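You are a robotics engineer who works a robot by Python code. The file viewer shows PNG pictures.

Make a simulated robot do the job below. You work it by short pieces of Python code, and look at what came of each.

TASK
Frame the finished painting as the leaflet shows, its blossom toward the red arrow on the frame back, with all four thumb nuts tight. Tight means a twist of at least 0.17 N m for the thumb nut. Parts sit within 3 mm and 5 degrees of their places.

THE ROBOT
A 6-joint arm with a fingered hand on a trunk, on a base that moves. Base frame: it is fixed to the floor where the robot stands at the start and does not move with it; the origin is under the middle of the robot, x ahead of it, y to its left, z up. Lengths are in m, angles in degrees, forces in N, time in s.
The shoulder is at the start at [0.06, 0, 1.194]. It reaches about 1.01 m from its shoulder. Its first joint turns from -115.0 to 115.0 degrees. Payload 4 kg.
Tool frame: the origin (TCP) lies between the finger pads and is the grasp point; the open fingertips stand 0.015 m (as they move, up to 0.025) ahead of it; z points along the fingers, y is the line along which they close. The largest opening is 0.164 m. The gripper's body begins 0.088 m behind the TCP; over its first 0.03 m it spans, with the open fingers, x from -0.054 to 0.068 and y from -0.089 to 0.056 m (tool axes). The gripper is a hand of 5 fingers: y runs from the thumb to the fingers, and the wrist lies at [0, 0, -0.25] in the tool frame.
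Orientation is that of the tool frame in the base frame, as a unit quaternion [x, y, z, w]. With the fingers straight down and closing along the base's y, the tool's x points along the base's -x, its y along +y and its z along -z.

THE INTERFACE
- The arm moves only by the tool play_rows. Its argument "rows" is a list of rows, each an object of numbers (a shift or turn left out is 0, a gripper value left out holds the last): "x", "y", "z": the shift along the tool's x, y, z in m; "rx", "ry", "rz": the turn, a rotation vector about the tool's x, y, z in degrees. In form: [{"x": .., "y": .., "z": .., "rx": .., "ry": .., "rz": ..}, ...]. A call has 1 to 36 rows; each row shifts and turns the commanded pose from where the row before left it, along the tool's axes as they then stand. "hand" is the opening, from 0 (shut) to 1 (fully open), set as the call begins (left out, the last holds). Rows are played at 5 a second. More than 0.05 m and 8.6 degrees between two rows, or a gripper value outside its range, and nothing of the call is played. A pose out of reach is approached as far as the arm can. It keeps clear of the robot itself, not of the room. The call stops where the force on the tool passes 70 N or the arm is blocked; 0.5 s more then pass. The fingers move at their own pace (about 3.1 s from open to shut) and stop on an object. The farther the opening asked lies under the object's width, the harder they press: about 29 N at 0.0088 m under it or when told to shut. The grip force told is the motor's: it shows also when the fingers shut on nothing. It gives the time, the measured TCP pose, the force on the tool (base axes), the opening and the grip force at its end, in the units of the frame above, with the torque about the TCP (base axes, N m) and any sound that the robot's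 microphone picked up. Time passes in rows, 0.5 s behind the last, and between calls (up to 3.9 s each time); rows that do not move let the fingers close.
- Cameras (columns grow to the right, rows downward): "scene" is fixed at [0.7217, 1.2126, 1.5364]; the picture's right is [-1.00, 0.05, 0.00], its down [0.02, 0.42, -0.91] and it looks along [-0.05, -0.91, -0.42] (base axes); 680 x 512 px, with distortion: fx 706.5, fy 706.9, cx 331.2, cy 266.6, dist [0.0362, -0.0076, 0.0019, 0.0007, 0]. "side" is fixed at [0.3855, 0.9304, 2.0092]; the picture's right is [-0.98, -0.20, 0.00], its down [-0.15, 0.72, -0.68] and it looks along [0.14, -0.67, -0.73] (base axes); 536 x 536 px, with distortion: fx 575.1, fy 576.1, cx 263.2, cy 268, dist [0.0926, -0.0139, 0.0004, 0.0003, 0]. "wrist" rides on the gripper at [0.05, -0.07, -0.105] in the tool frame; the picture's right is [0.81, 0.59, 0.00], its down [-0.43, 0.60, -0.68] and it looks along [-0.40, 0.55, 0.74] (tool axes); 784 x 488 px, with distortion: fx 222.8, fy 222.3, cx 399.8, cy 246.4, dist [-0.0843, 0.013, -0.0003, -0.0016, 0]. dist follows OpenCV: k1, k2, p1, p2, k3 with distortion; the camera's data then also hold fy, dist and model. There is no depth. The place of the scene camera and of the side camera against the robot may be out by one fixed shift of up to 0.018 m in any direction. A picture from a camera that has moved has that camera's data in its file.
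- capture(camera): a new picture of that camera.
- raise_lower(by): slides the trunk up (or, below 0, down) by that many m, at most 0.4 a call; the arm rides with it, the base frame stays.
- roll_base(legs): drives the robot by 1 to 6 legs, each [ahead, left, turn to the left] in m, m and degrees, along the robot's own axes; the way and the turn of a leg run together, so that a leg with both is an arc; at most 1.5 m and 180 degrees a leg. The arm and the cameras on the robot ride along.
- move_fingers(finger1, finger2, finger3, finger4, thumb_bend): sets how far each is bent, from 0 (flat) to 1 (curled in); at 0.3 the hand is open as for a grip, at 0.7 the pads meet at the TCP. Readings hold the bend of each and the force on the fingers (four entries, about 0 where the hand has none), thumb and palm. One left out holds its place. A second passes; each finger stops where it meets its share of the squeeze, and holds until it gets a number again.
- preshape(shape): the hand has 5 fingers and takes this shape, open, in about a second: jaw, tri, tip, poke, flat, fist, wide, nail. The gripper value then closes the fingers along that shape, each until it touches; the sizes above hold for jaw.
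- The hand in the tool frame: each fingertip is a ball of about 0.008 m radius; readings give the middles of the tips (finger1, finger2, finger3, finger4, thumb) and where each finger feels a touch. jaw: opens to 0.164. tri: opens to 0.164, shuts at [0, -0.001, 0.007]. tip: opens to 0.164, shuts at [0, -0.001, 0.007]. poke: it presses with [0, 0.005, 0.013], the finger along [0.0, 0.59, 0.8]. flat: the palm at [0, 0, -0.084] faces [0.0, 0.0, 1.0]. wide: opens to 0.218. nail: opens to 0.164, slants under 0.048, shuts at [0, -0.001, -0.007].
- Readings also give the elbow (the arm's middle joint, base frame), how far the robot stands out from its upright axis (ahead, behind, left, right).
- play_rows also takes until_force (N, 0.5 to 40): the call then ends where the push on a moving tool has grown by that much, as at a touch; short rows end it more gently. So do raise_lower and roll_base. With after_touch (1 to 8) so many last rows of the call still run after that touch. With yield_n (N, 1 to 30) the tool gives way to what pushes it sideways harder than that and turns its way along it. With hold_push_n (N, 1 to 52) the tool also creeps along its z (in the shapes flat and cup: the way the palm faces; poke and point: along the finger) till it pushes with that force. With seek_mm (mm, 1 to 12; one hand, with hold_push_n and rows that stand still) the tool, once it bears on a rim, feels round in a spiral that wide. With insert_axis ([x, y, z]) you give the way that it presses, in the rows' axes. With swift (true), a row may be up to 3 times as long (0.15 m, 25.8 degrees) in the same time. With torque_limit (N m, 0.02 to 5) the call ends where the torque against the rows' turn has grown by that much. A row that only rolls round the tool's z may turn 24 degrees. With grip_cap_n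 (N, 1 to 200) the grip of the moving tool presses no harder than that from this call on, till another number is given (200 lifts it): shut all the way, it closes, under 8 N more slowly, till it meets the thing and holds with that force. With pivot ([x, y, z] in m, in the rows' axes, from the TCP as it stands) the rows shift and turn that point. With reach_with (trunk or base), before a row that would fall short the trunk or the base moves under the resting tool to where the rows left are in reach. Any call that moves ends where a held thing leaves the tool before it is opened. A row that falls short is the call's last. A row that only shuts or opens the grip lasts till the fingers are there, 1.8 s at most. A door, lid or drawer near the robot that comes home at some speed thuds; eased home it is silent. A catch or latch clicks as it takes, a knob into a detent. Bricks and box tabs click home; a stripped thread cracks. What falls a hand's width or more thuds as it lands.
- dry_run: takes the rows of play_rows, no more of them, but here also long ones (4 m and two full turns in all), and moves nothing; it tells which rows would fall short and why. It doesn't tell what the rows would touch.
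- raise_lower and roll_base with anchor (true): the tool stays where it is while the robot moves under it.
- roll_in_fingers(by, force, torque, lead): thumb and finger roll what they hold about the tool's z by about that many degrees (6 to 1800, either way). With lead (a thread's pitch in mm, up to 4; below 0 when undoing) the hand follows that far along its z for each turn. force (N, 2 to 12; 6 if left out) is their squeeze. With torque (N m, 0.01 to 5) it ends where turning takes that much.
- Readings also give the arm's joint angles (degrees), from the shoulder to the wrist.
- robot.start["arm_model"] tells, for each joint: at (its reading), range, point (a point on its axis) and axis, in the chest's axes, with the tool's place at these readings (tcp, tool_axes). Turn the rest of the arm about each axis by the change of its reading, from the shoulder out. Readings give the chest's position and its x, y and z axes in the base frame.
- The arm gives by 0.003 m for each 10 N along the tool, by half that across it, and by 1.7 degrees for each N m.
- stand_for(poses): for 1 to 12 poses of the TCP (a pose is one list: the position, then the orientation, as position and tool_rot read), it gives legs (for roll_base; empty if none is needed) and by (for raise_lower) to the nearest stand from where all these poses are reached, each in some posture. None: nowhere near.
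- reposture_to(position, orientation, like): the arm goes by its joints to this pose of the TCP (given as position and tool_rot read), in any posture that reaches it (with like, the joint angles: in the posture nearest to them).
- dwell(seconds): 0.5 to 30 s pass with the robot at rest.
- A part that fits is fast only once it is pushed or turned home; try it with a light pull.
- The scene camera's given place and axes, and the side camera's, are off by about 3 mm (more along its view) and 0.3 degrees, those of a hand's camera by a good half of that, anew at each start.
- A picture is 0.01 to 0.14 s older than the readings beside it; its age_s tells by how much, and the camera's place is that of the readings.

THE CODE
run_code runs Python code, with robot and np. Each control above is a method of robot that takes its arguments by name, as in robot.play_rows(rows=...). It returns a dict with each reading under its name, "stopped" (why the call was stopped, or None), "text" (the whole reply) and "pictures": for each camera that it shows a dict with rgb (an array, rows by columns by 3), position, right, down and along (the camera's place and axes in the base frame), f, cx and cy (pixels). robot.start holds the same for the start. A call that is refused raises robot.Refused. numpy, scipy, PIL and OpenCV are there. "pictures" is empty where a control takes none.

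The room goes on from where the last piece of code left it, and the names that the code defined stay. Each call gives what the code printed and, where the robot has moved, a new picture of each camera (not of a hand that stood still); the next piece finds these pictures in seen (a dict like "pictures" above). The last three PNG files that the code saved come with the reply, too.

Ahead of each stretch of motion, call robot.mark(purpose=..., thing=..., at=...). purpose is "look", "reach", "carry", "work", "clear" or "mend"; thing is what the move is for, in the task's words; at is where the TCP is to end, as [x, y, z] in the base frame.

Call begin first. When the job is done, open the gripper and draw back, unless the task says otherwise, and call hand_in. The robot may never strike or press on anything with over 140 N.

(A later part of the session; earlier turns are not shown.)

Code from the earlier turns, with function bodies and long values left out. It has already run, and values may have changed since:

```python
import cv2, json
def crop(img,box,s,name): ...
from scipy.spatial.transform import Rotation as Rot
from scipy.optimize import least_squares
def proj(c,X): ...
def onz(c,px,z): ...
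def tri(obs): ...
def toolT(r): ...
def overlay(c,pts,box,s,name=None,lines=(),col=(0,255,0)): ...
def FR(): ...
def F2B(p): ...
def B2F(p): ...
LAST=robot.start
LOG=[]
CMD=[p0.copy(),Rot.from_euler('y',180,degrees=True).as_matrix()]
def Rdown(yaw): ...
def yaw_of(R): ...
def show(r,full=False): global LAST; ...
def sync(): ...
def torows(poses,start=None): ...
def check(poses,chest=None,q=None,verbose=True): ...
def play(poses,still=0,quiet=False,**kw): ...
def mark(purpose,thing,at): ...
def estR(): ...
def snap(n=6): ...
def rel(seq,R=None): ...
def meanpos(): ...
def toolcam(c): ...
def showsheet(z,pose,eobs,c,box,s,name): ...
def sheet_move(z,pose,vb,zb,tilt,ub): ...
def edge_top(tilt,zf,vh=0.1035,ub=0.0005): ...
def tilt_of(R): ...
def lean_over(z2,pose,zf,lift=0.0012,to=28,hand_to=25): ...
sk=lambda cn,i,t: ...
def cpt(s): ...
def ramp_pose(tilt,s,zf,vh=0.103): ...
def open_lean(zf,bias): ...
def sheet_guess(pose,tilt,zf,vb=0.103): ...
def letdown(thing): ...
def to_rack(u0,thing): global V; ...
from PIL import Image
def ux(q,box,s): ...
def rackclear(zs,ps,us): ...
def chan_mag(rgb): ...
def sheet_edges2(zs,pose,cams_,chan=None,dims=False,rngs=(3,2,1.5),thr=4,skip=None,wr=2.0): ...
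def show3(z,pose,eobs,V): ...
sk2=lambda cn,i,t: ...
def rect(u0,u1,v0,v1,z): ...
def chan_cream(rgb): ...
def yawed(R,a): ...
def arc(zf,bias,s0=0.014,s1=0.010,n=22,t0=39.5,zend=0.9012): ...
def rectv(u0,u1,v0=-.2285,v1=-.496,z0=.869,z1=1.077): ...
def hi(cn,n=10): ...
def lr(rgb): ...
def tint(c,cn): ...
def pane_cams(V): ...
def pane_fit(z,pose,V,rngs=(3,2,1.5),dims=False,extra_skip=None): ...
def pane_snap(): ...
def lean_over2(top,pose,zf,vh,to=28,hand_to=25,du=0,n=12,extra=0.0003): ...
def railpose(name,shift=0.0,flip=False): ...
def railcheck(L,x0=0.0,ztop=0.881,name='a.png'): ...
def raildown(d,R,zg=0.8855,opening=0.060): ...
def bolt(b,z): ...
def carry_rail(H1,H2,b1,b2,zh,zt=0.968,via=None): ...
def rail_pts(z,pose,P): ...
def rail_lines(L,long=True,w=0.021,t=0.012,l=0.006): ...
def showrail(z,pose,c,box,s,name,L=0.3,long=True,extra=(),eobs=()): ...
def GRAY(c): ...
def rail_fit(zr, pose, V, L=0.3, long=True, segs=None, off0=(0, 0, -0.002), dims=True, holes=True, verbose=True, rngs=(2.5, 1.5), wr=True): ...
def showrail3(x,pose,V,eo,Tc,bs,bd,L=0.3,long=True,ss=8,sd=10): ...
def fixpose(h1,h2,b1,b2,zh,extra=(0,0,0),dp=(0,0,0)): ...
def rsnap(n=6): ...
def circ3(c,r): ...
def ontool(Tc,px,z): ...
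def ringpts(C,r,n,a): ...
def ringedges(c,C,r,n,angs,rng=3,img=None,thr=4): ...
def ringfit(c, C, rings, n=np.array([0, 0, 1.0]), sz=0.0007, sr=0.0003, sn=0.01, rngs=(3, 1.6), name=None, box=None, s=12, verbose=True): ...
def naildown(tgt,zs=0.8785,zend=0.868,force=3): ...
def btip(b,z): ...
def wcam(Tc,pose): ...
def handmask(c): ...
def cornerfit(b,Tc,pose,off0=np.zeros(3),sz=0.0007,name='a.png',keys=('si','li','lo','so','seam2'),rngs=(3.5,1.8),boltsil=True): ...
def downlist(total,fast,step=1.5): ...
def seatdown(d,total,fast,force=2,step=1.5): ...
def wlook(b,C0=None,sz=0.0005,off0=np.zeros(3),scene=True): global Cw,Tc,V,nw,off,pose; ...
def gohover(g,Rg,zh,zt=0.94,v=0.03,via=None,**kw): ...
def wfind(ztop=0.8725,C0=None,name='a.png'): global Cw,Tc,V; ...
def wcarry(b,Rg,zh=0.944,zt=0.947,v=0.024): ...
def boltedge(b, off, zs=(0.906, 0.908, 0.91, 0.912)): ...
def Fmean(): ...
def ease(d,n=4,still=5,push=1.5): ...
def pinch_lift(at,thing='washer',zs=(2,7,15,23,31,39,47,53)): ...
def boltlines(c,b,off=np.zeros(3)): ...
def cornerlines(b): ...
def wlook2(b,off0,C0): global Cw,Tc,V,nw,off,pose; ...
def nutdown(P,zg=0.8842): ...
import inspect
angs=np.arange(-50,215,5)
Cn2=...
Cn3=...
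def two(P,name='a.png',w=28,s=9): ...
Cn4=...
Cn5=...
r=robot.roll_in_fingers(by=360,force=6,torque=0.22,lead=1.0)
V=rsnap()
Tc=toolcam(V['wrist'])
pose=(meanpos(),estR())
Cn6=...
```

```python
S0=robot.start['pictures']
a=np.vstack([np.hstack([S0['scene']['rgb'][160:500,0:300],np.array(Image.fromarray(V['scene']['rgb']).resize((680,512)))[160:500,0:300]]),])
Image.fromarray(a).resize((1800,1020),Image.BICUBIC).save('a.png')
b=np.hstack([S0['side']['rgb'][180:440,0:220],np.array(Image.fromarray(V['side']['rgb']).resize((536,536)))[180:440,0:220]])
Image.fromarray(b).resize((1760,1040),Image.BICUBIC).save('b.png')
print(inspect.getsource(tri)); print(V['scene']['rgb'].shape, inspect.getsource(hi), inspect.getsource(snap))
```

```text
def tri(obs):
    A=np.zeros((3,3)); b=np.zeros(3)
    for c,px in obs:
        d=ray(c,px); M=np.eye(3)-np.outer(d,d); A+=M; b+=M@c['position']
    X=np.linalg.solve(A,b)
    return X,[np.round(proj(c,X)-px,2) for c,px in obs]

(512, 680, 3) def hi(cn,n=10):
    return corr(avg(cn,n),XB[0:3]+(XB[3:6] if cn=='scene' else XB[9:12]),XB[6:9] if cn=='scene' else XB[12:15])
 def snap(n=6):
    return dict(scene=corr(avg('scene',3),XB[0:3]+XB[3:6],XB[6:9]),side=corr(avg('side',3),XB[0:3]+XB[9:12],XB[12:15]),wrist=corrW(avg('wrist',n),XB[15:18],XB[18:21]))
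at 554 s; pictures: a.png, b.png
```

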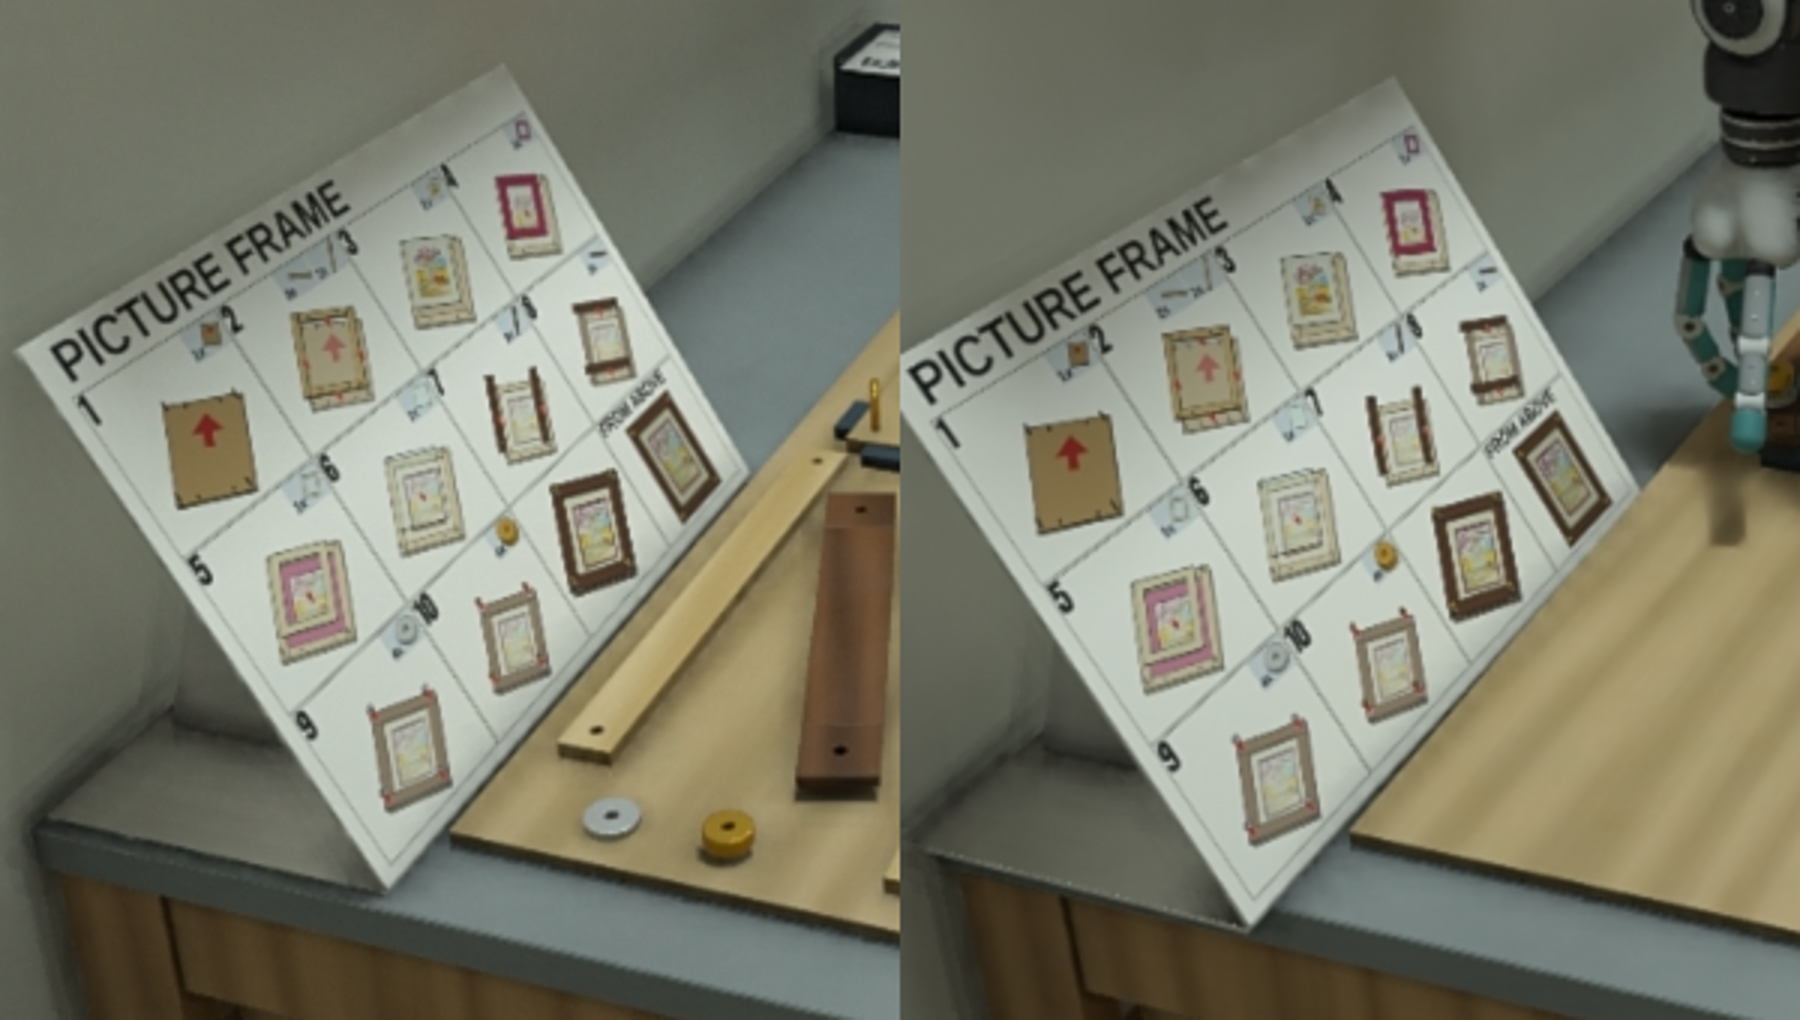

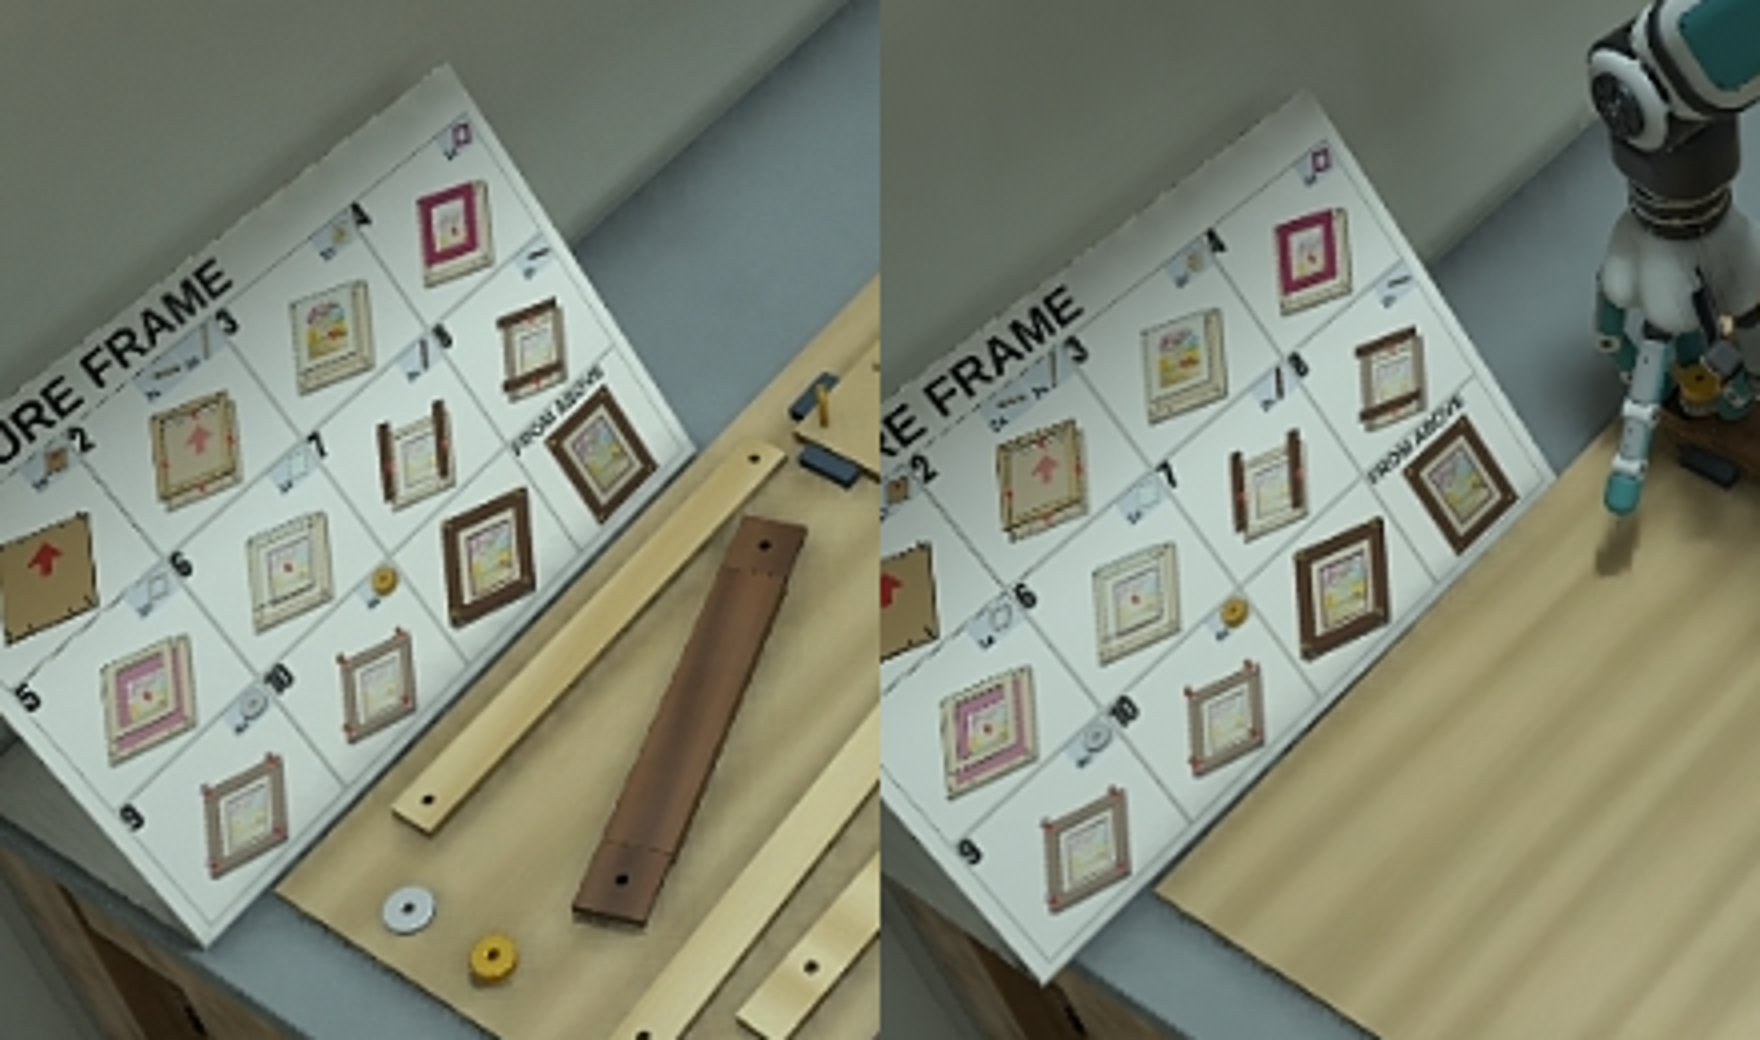

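```python
bs=(0,160);bd=(0,180)
def pxs(q,after): return (np.array(q,float)-[900*after,0]+.5)/3-.5+bs
def pxd(q,after): return (np.array(q,float)-[880*after,0]+.5)/4-.5+bd
LF={}
for nm,s0,d0,s1,d1 in [('topR',(503,62),(447,62),(1393,76),(1307,88)),('botR',(750,472),(697,452),(1638,488),(1558,478)),('botL',(388,892),(206,948),(1250,932),(1044,987))]:
    A,ea=tri([(V['scene'],pxs(s0,0)),(V['side'],pxd(d0,0))]); B,eb=tri([(V['scene'],pxs(s1,1)),(V['side'],pxd(d1,1))])
    LF[nm]=(B2F(A),B2F(B))
    print(nm,np.round(B2F(A)*1000,1),np.round(B2F(B)*1000,1),'d',np.round((B2F(B)-B2F(A))*1000,1),ea,eb)
for nm,s0,d0,s1,d1 in [('botR',(750,472),(697,452),(1638,488),(1558,478)),('botL',(388,892),(206,948),(1250,932),(1044,987))]:
    for k,f,a0,a1 in (('scene',pxs,s0,s1),('side',pxd,d0,d1)):
        print(nm,k,np.round(B2F(onz(V[k],f(a0,0),0.865))*1000,1),np.round(B2F(onz(V[k],f(a1,1),0.865))*1000,1))
```

```text
topR [ 366.4  172.1 1124.2] [ 360.1  195.7 1123.7] d [-6.3 23.7 -0.6] [array([0.32, 0.2 ]), array([-0.25, -0.16])] [array([0.18, 0.11]), array([-0.14, -0.09])]
botR [215.6 173.3 864.8] [211.9 198.3 866.7] d [-3.7 25.   1.9] [array([0.31, 0.18]), array([-0.21, -0.15])] [array([0.72, 0.41]), array([-0.49, -0.36])]
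botL [217.6 591.6 862.4] [220.6 618.7 860.3] d [ 2.9 27.1 -2. ] [array([-0.17, -0.09]), array([0.1 , 0.07])] [array([-0.13, -0.07]), array([0.08, 0.05])]
botR scene [216.3 173.1 865. ] [215.2 194.5 865. ]
botR side [214.7 173.5 865. ] [211.2 197.5 865. ]
botL scene [215.3 594.3 865. ] [216.7 623.2 865. ]
botL side [216.2 592.2 865. ] [217.8 619.7 865. ]
at 554 s; pictures: none, as the robot has not moved
```

```python
def nutheight(b,z0,name='a.png',wang=np.arange(0,360,6)):
    Wc=wcam(Tc,pose)
    Cn_,n_,r_=ringfit(Wc,np.r_[pose[0][:2],z0],[(0.01225,0,np.arange(0,360,5)),(0.0032,0,np.arange(0,360,20))],sz=0.001,sr=0.0001,sn=0.005,verbose=False)
    off=cornerfit(b,Tc,pose,off0=FR()@[0.0,-0.001,0],sz=0.00003,name=name)
    ax=btip(b,0.9)+off; d=Cn_-Wc['position']; h=(ax-Wc['position'])[:2]
    t=h@d[:2]/(d[:2]@d[:2]); P=Wc['position']+t*d
    print('nut top by size',np.round(B2F(Cn_)*1000,2),'by axis',np.round(B2F(P)*1000,2),'axis',np.round(B2F(ax)*1000,2)[:2],'TCP',np.round(B2F(pose[0])*1000,2))
    return P,ax
P,ax=nutheight('c',0.924)
Wc=wcam(Tc,pose)
Wg=dict(Wc); Wg['rgb']=(255*(Wc['rgb']/255.)**0.6).astype(np.uint8)
ls=[ringpts(np.r_[ax[:2],z],r_,np.array([0,0,1.]),np.linspace(0,2*np.pi,49)) for z,r_ in ((0.908,0.01415),(P[2],0.01225),(P[2]-0.009,0.01225))]
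im=overlay(Wg,[],(365,180,435,260),13,'b.png',lines=ls)
```

```text
frame offset F [-0.56 -1.43 -0.  ] {'si': (2, np.float64(-0.02)), 'li': (8, np.float64(1.24)), 'lo': (24, np.float64(0.05)), 'so': (6, np.float64(0.01)), 'seam2': (2, np.float64(-0.61))}
nut top by size [149.69 118.09 924.2 ] by axis [149.56 118.19 924.4 ] axis [149.54 118.17] TCP [150.13 117.09 926.08]
at 554 s; pictures: a.png, b.png
```

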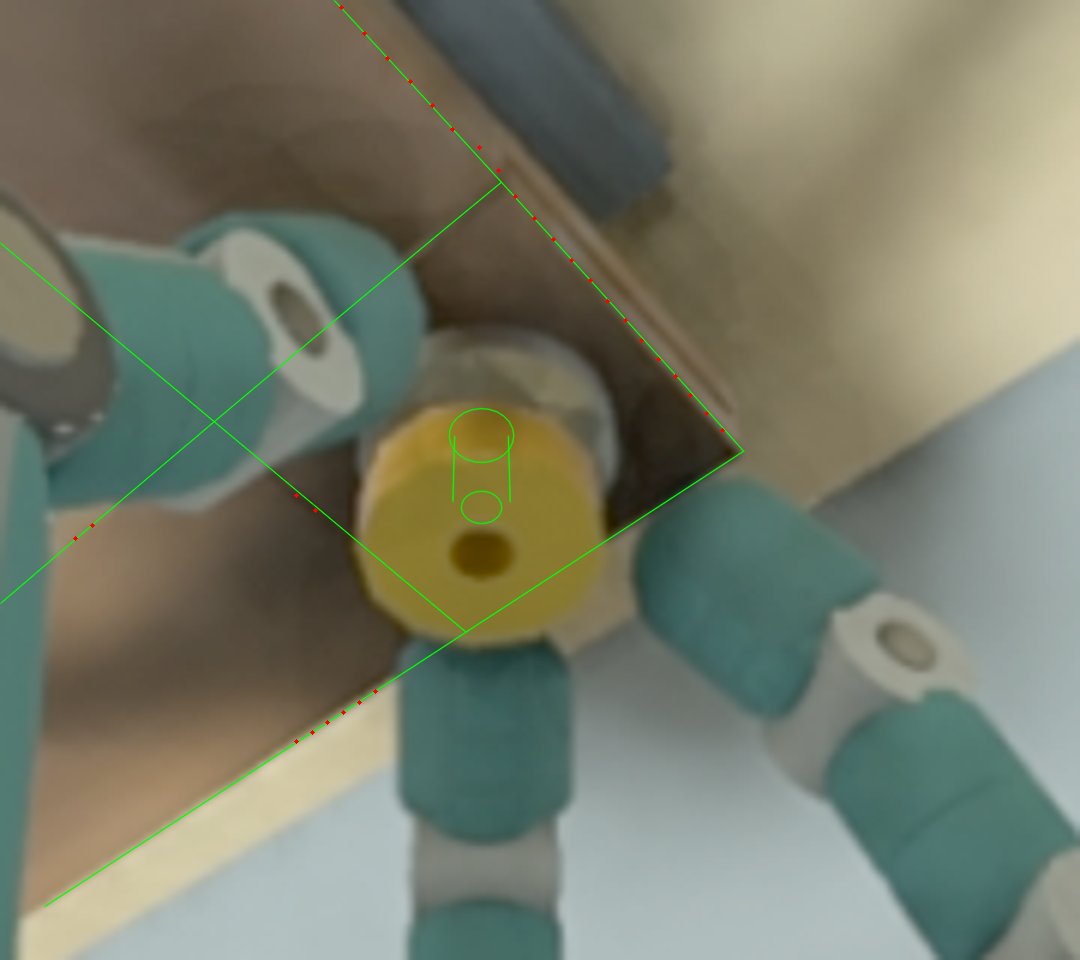

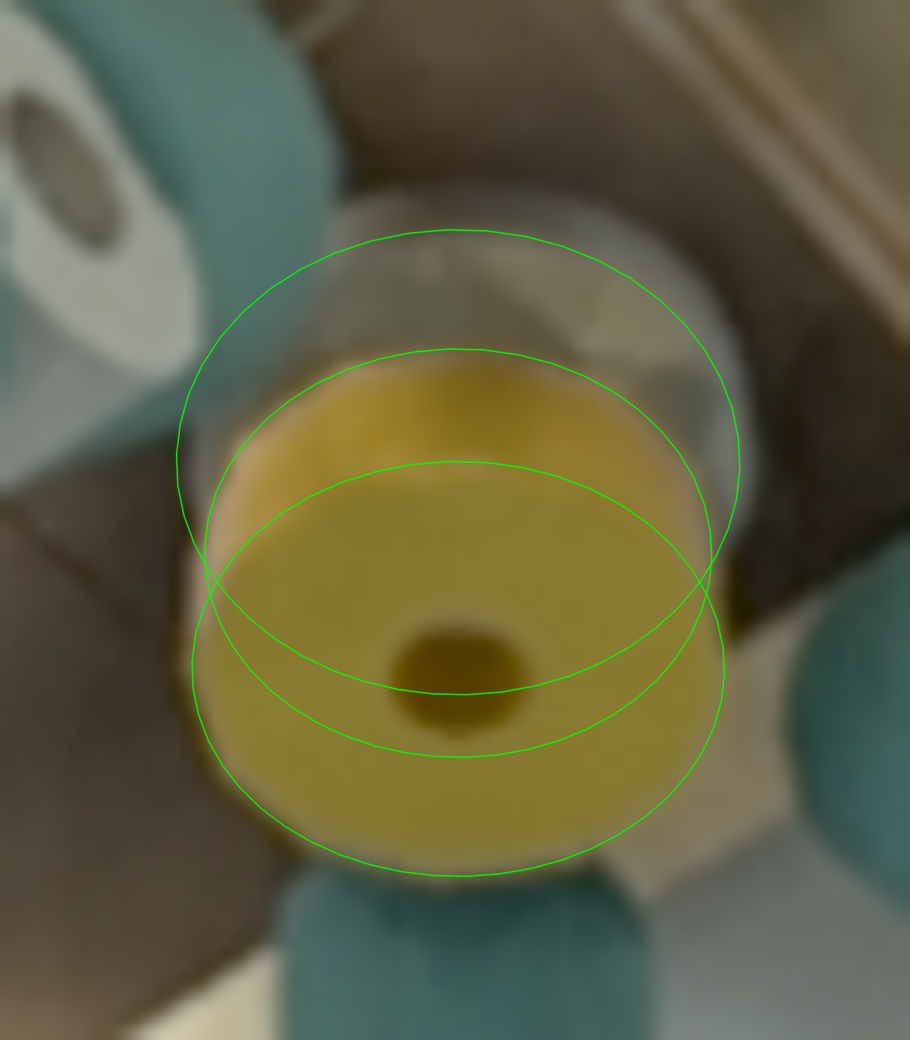

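```python
mark('mend','thumb nut',btip('c',0.926))
d=ax-meanpos(); d[2]=0; d*=0.8
y0=yaw_of(CMD[1]); c0=CMD[0].copy()
fs=[0.06,0.2,0.4,0.6,0.8,0.94,1.0]
ps=[(c0+d*f,Rdown(y0+(80-y0)*f)) for f in fs]
Q,E=check(ps); rows=torows(ps); print(np.round([[w.get(k,0) for k in ('x','y','z','rx','ry','rz')] for w in rows],4))
```

```text
ik: maxerr 0.000 min [ 31.  66.   0.  69.   0.  44. -90.] max [ 31.  66.   0.  70.   0.  44. -10.] step [ 0.  0.  0.  0.  0.  0. 17.] n 7
[[  0.      -0.       0.      -0.0063  -0.0265  -5.1139]
 [  0.0001  -0.0001   0.       0.       0.     -11.9325]
 [  0.0002  -0.0001   0.       0.       0.     -17.0464]
 [  0.0002  -0.       0.       0.       0.     -17.0464]
 [  0.0002   0.0001   0.       0.       0.     -17.0464]
 [  0.0001   0.0001   0.       0.       0.     -11.9325]
 [  0.       0.       0.       0.       0.      -5.1139]]
at 554 s; pictures: none, as the robot has not moved
```

```python
ps=[(c0+d,Rdown(y0+(80-y0)*f)) for f in fs]
rows=torows(ps); rows=[rows[0]]+[{'rz':w['rz']} for w in rows[1:]]
r=robot.play_rows(rows=rows); CMD[0],CMD[1]=ps[-1][0].copy(),ps[-1][1].copy(); show(r)
V=rsnap(); Tc=toolcam(V['wrist']); pose=(meanpos(),estR())
P,ax=nutheight('c',0.924)
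print(LAST['fingertips'])
```

```text
t 556.3 stop None | F-frame [149.5 119.3 926.8] yaw 79.80 z [-0.0016 -0.0042 -1.    ] | err [-0.1  1.4  0.7] [-0.24  0.09 -0.2 ] 
   f [-0.4  0.2  0. ] tq [-0.009 -0.004 -0.01 ] w 0.0317 g 0.0 ff [0.0, 0.1, 0.0, 0.0, 0.0, 0.1] q [30.4, 66.1, 0.0, 69.6, -0.2, 44.2, -89.3]
   > joints allow a turn about the tool's z of: [260.0, -80.0]
frame offset F [-0.84 -2.69 -0.  ] {'si': (24, np.float64(-0.01)), 'li': (6, np.float64(0.34)), 'lo': (14, np.float64(0.05)), 'so': (1, np.float64(0.51)), 'seam2': (2, np.float64(-0.31))}
nut top by size [148.89 116.77 923.98] by axis [149.16 117.02 923.52] axis [149.26 116.91] TCP [149.72 118.89 926.92]
[[0.1113, -0.0358, -0.0094], [0.0149, 0.0201, 0.0071], [-0.0138, 0.0198, 0.0066], [-0.1134, -0.0368, -0.0106], [0.0002, -0.0238, 0.0068]]
at 556 s; pictures: scene, wrist, side, a.png
```

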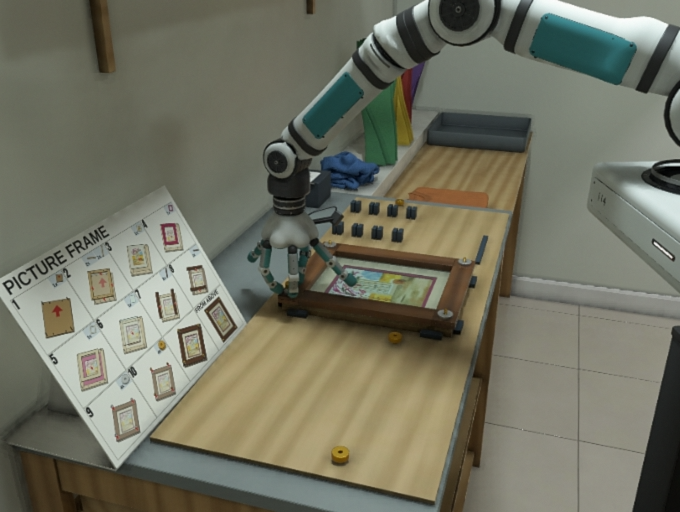

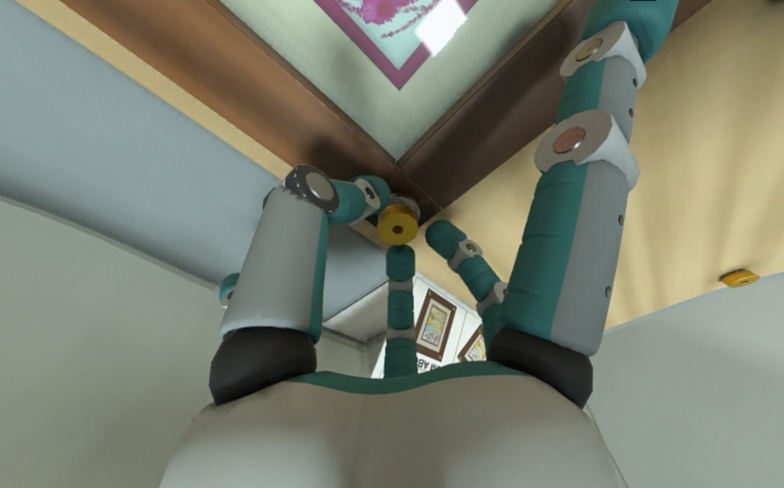

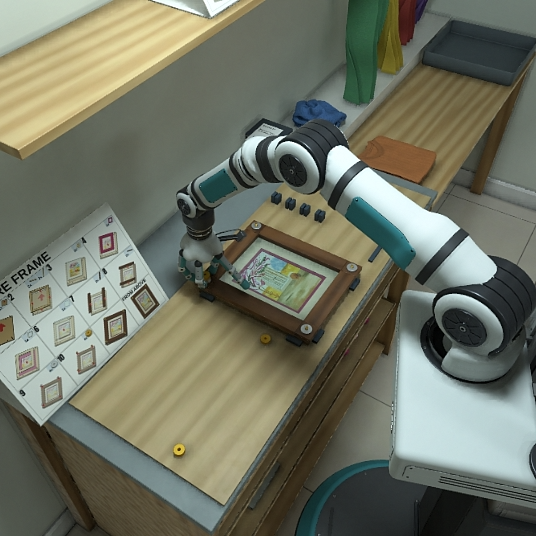

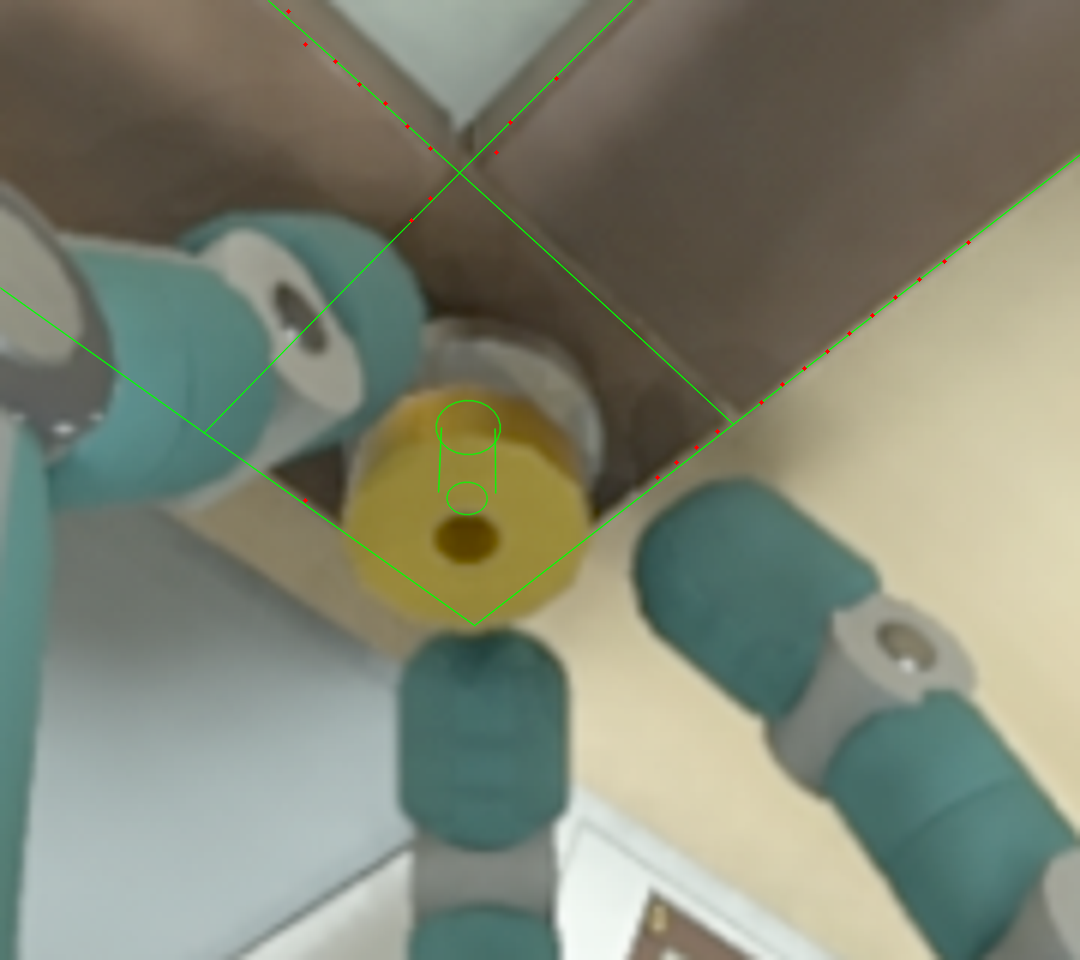

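```python
mark('work','thumb nut',btip('c',0.922))
r=play(rel([(0,-0.6,-0.4),(0,-1.1,-0.8)]))
r=robot.roll_in_fingers(by=720,force=6,torque=0.06,lead=1.0); show(r); CMD[0]=meanpos(); CMD[1]=estR()
V=rsnap(); Tc=toolcam(V['wrist']); pose=(meanpos(),estR())
P,ax=nutheight('c',pose[0][2]-0.002)
```

```text
t 556.9 stop None | F-frame [150.8 116.8 925.3] yaw 79.66 z [-0.0016 -0.0042 -1.    ] | err [ 1.1 -0.   0. ] [-0.24  0.09 -0.34] 
   f [-1.2  0.8  1. ] tq [-0.007  0.019  0.02 ] w 0.0317 g 0.0 ff [0.1, 0.0, 0.0, 0.1, 0.0, 0.1] q [30.6, 66.4, 0.0, 69.2, -0.2, 44.3, -89.3]
   > joints allow a turn about the tool's z of: [260.0, -80.0]
t 596.8 stop None | F-frame [150.6 117.  923.2] yaw -100.45 z [-0.0078 -0.0027 -1.    ] | err [ 1.   0.1 -2.1] [  0.7    0.25 179.55] 
   f [ 0.6  0.1 -0.1] tq [-0.019 -0.007 -0.01 ] w 0.0266 g 0.0 ff [0.1, 0.1, 0.2, 0.0, 0.0, 0.1] q [30.6, 67.0, 0.0, 68.3, -0.2, 45.0, 90.7]
   > mean force: [-1.34, -0.16, 0.24]
   > fingers rolled: 720.0
   > strokes: 5
frame offset F [ 1.66 -2.25 -0.  ] {'si': (17, np.float64(0.01)), 'li': (19, np.float64(0.07)), 'lo': (4, np.float64(0.75)), 'so': (17, np.float64(-0.01))}
nut top by size [151.51 116.46 922.33] by axis [152.09 117.01 923.28] axis [151.76 117.35] TCP [150.92 116.38 923.53]
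at 597 s; pictures: scene, wrist, side, a.png
```

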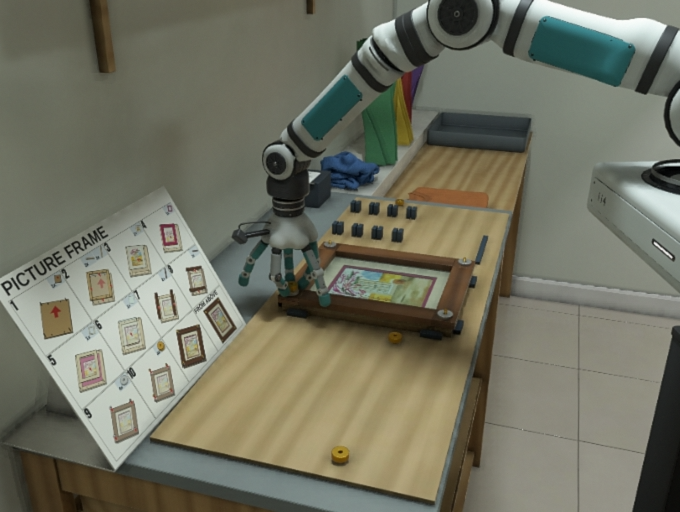

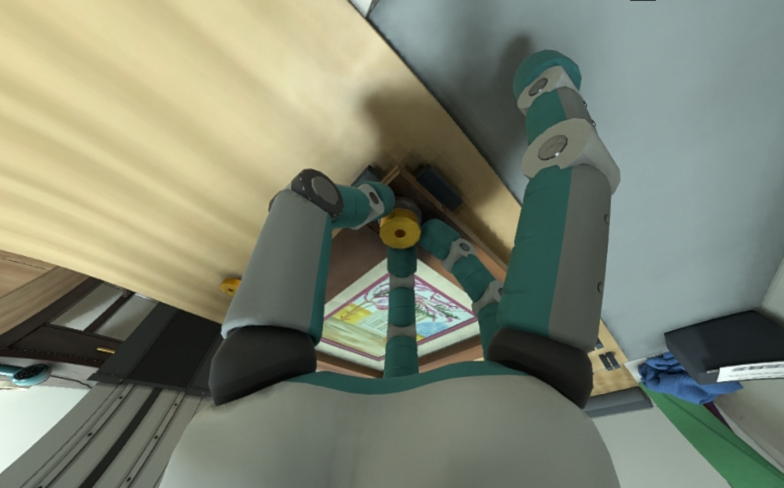

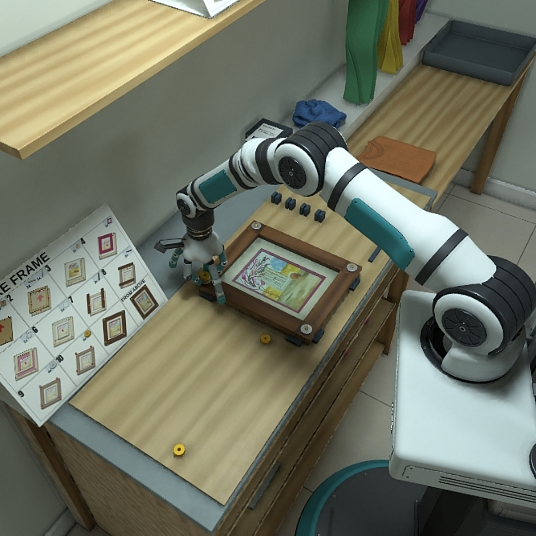

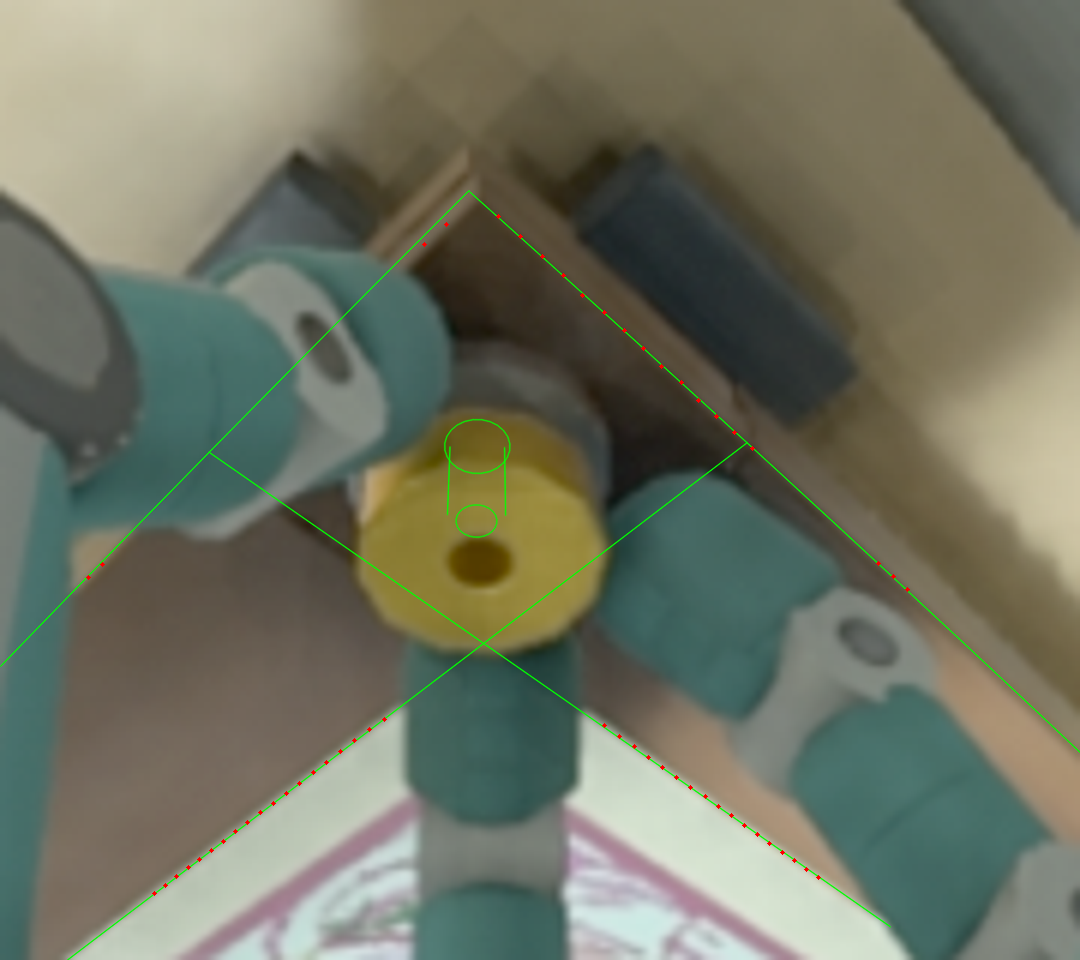

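```python
def leaf_shift():
    out={}
    for k,box in (('scene',(20,200,225,440)),('side',(5,215,150,400))):
        A=cv2.cvtColor(S0[k]['rgb'],cv2.COLOR_RGB2GRAY); B=cv2.cvtColor(V[k]['rgb'].astype(np.uint8),cv2.COLOR_RGB2GRAY)
        # leaflet plane at start
        tr,br,bl=[F2B(LF[n][0]) for n in ('topR','botR','botL')]
        pts=[br+(bl-br)*a+(tr-br)*b for a in np.linspace(0.08,0.8,10) for b in np.linspace(0.08,0.85,8)]
        q0=np.array([proj(V[k],p) for p in pts],np.float32); g=np.array([proj(V[k],p+FR()@[0,0.026,0]) for p in pts],np.float32)
        q1,st,er=cv2.calcOpticalFlowPyrLK(A,B,q0,g.copy(),winSize=(17,17),maxLevel=1,flags=cv2.OPTFLOW_USE_INITIAL_FLOW)
        ok=(st[:,0]==1)&(q1[:,0]>8); out[k]=(np.array(pts)[ok],q1[ok]-q0[ok]+np.array([proj(V[k],p) for p in np.array(pts)[ok]]))
    ctr=(F2B(LF['botR'][0])+F2B(LF['botL'][0]))/2
    def f(x):
        R=Rot.from_euler('z',x[2]).as_matrix(); return np.concatenate([(proj(V[k],(P_-ctr)@R.T+ctr+FR()@[x[0],x[1],0])-q).ravel() for k,(P_,q) in out.items()])
    S=least_squares(f,[0,0.026,0],loss='cauchy',f_scale=0.5,x_scale=[1e-3,1e-3,1e-2]); print('leaflet shift u,v mm',np.round(S.x[:2]*1000,1),'turn',np.round(np.degrees(S.x[2]),2),'res',np.round(np.median(np.abs(S.fun)),2))
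leaf_shift()
print(LAST['text'])
Wc=wcam(Tc,pose)
Wg=dict(Wc); Wg['rgb']=(255*(Wc['rgb']/255.)**0.6).astype(np.uint8)
crop(Wg['rgb'],(365,180,435,260),13,'b.png'); two(btip('c',0.917))
```

```text
leaflet shift u,v mm [-1.5 29.6] turn -1.33 res 0.1
clock: 596.8
position: [0.7326, -0.0291, 0.9232]
tool_rot: [0.963, -0.269, -0.004, 0.001]
ft_force: [0.6, -0.1, -0.1]
mean force: [-1.34, -0.16, 0.24]
ft_torque: [-0.02, 0.0, -0.01]
width: 0.0266
gripper_force: 0.0
shape: tip
bend: [0.27, 0.65, 0.64, 0.27, 0.63]
finger forces: [0.1, 0.1, 0.2, 0.0, 0.0, 0.1]
fingertips: [[0.0891, -0.0288, 0.0056], [0.0112, 0.0161, 0.0056], [-0.0108, 0.0166, 0.0065], [-0.0892, -0.0291, 0.0045], [0.0, -0.0202, 0.0057]]
joint angles: [30.6, 67.0, 0.0, 68.3, -0.2, 45.0, 90.7]
elbow: [0.4655, 0.1273, 1.4347]
trunk travel left (down, up): [-0.862, 0.128]
robot x, y, heading: [0.1118, 0.2999, -0.1]
stands out: [0.732, 0.338, 0.308, 0.396]
chest position: [0.1139, 0.3019, 1.333]
chest axes: [[1.0, -0.0007, -0.002], [0.0007, 1.0, 0.0006], [0.002, -0.0006, 1.0]]
fingers rolled: 720.0
strokes: 5
at 597 s; pictures: b.png, a.png
```

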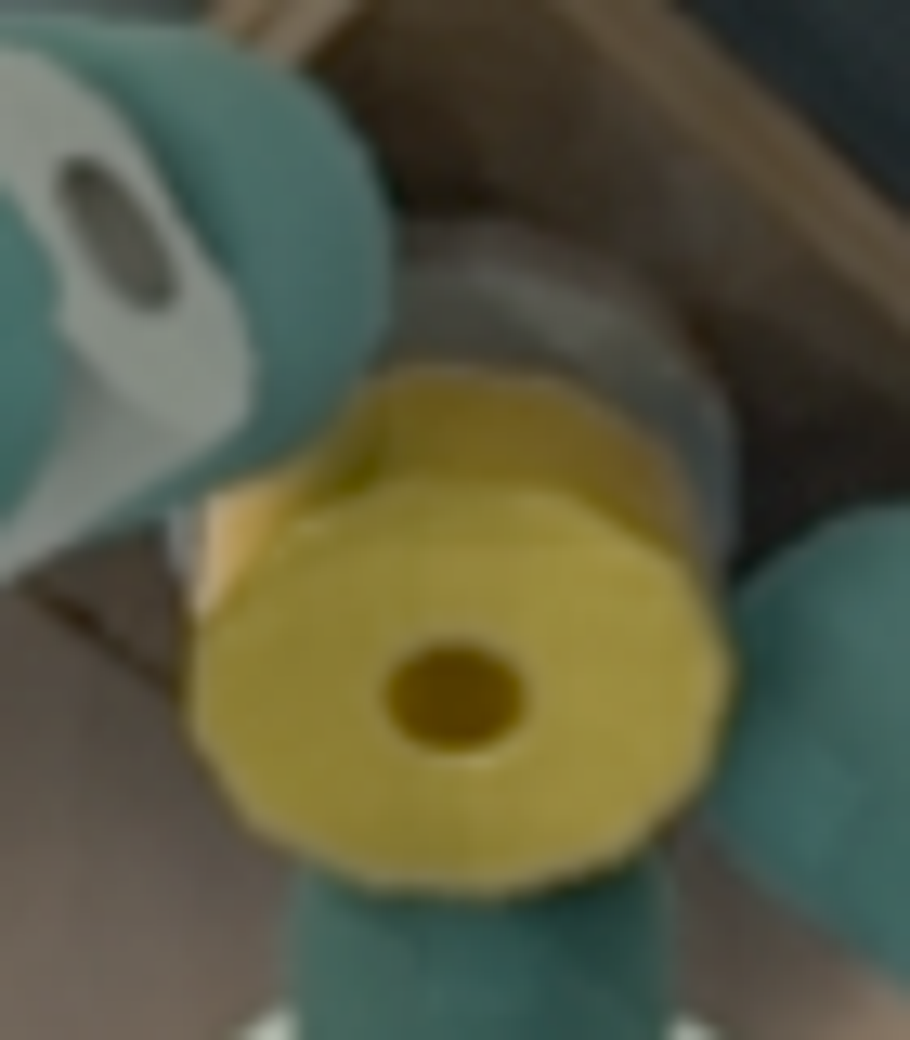

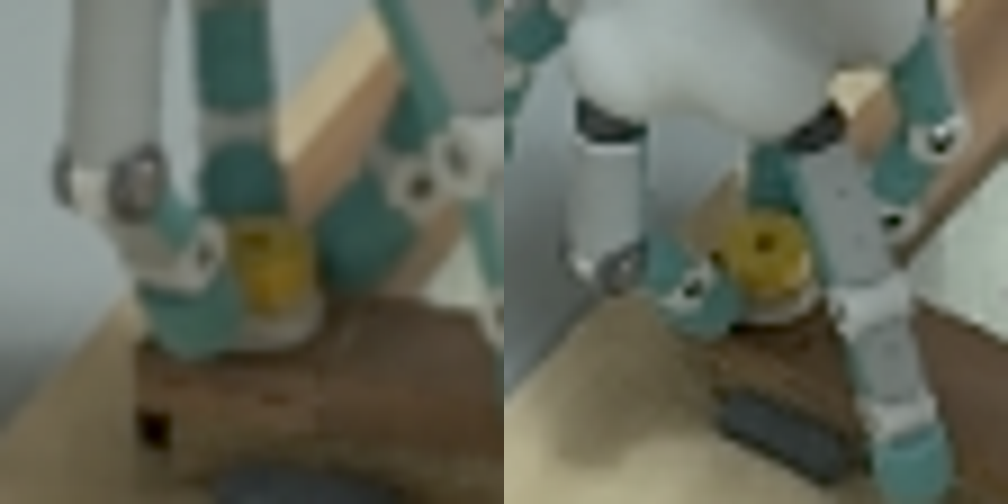

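```python
def rollrows(deg,step=24):
    n=int(np.ceil(abs(deg)/step))+1; w=np.ones(n); 
    if n>2: w[0]=w[-1]=0.5
    w=w/w.sum()*deg
    assert np.abs(w).max()<=step+1e-6
    return [{'rz':round(float(a),3)} for a in w]
def twist(deg,pre=[],post=[],step=24,**kw):
    r=robot.play_rows(rows=pre+rollrows(deg,step)+post,**kw); sync(); show(r); return r
r=robot.move_fingers(finger1=0.2,finger4=0.2,finger2=0.61,finger3=0.61,thumb_bend=0.61); show(r)
print(r['bend'],r['fingertips'],r['shape'])
```

```text
t 597.8 stop None | F-frame [150.5 117.1 923.1] yaw -100.45 z [-0.006  -0.0005 -1.    ] | err [-0.5  0.7 -0.4] [ 0.09 -0.1  -0.01] 
   f [-0.5 -0.5  0.1] tq [ 0.033 -0.03  -0.02 ] w 0.0826 g 0.1 ff [0.1, 0.1, 0.0, 0.1, 0.1, 0.1] q [30.6, 67.0, 0.0, 68.3, -0.2, 45.0, 90.7]
   > mean force: [-0.36, 0.22, 0.1]
[0.2, 0.61, 0.62, 0.2, 0.61] [[0.0972, -0.0322, -0.0004], [0.0148, 0.0219, 0.0073], [-0.0149, 0.0207, 0.0058], [-0.0971, -0.0315, 0.001], [0.0001, -0.0257, 0.0068]] fingers
at 598 s; pictures: scene, wrist, side
```

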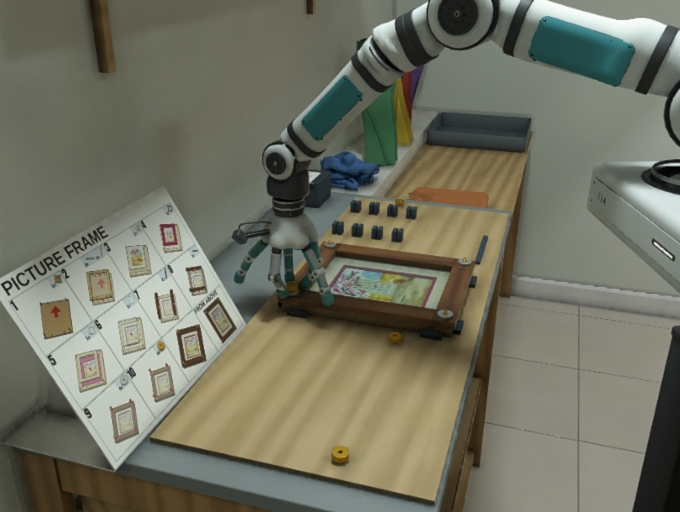

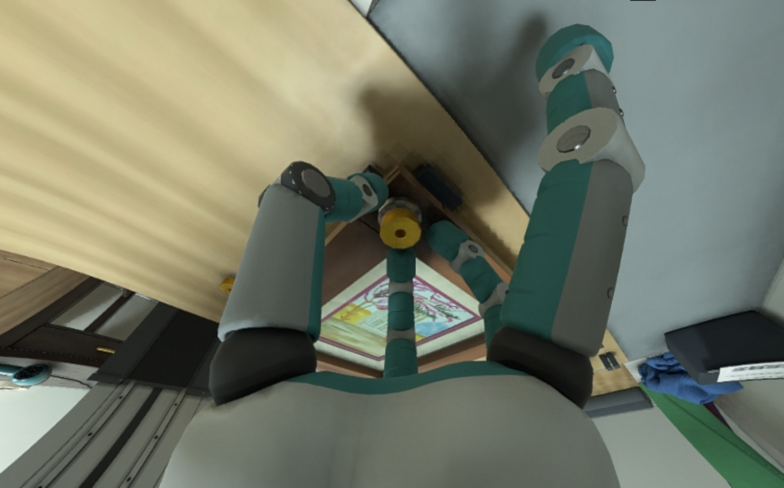

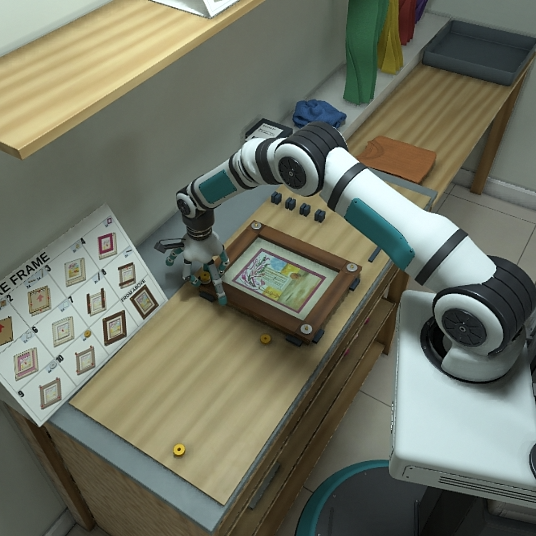

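```python
r=twist(-240)
r=robot.move_fingers(finger1=0.23,finger4=0.23,finger2=0.70,finger3=0.70,thumb_bend=0.70); show(r); print(r['bend'],r['fingertips'])
```

```text
t 600.5 stop None | F-frame [150.1 117.1 923. ] yaw 139.84 z [-0.0077 -0.003  -1.    ] | err [-0.4 -0.  -0.1] [  -0.9    -0.15 -119.71] 
   f [0.3 0.8 0. ] tq [-0.007  0.019 -0.01 ] w 0.083 g 0.0 ff [0.0, 0.0, 0.0, 0.1, 0.0, 0.0] q [30.6, 66.9, 0.0, 68.5, -0.2, 44.8, -149.5]
   > joints allow a turn about the tool's z of: [320.0, -20.0]
t 601.8 stop None | F-frame [150.9 116.6 923.7] yaw 139.48 z [-0.0077 -0.003  -1.    ] | err [ 0.4 -0.5  0.6] [  -0.9    -0.15 -120.07] 
   f [ 0.5 -1.7  1.4] tq [-0.037 -0.014 -0.02 ] w 0.0811 g 2.8 ff [0.0, 1.3, 0.7, 0.1, 3.8, 0.1] q [30.6, 66.9, 0.0, 68.4, -0.2, 44.8, -149.1]
   > mean force: [0.38, -0.55, 0.32]
   > touch: [-, [0.007, 0.0117, 0.008], [-0.0072, 0.0099, 0.0071], -, [0.0009, -0.0108, 0.0091]]
[0.22, 0.64, 0.64, 0.23, 0.67] [[0.0958, -0.0317, 0.0022], [0.0124, 0.0162, 0.0081], [-0.0106, 0.0155, 0.0067], [-0.0943, -0.0312, 0.002], [0.0008, -0.0169, 0.0074]]
at 602 s; pictures: scene, wrist, side
```

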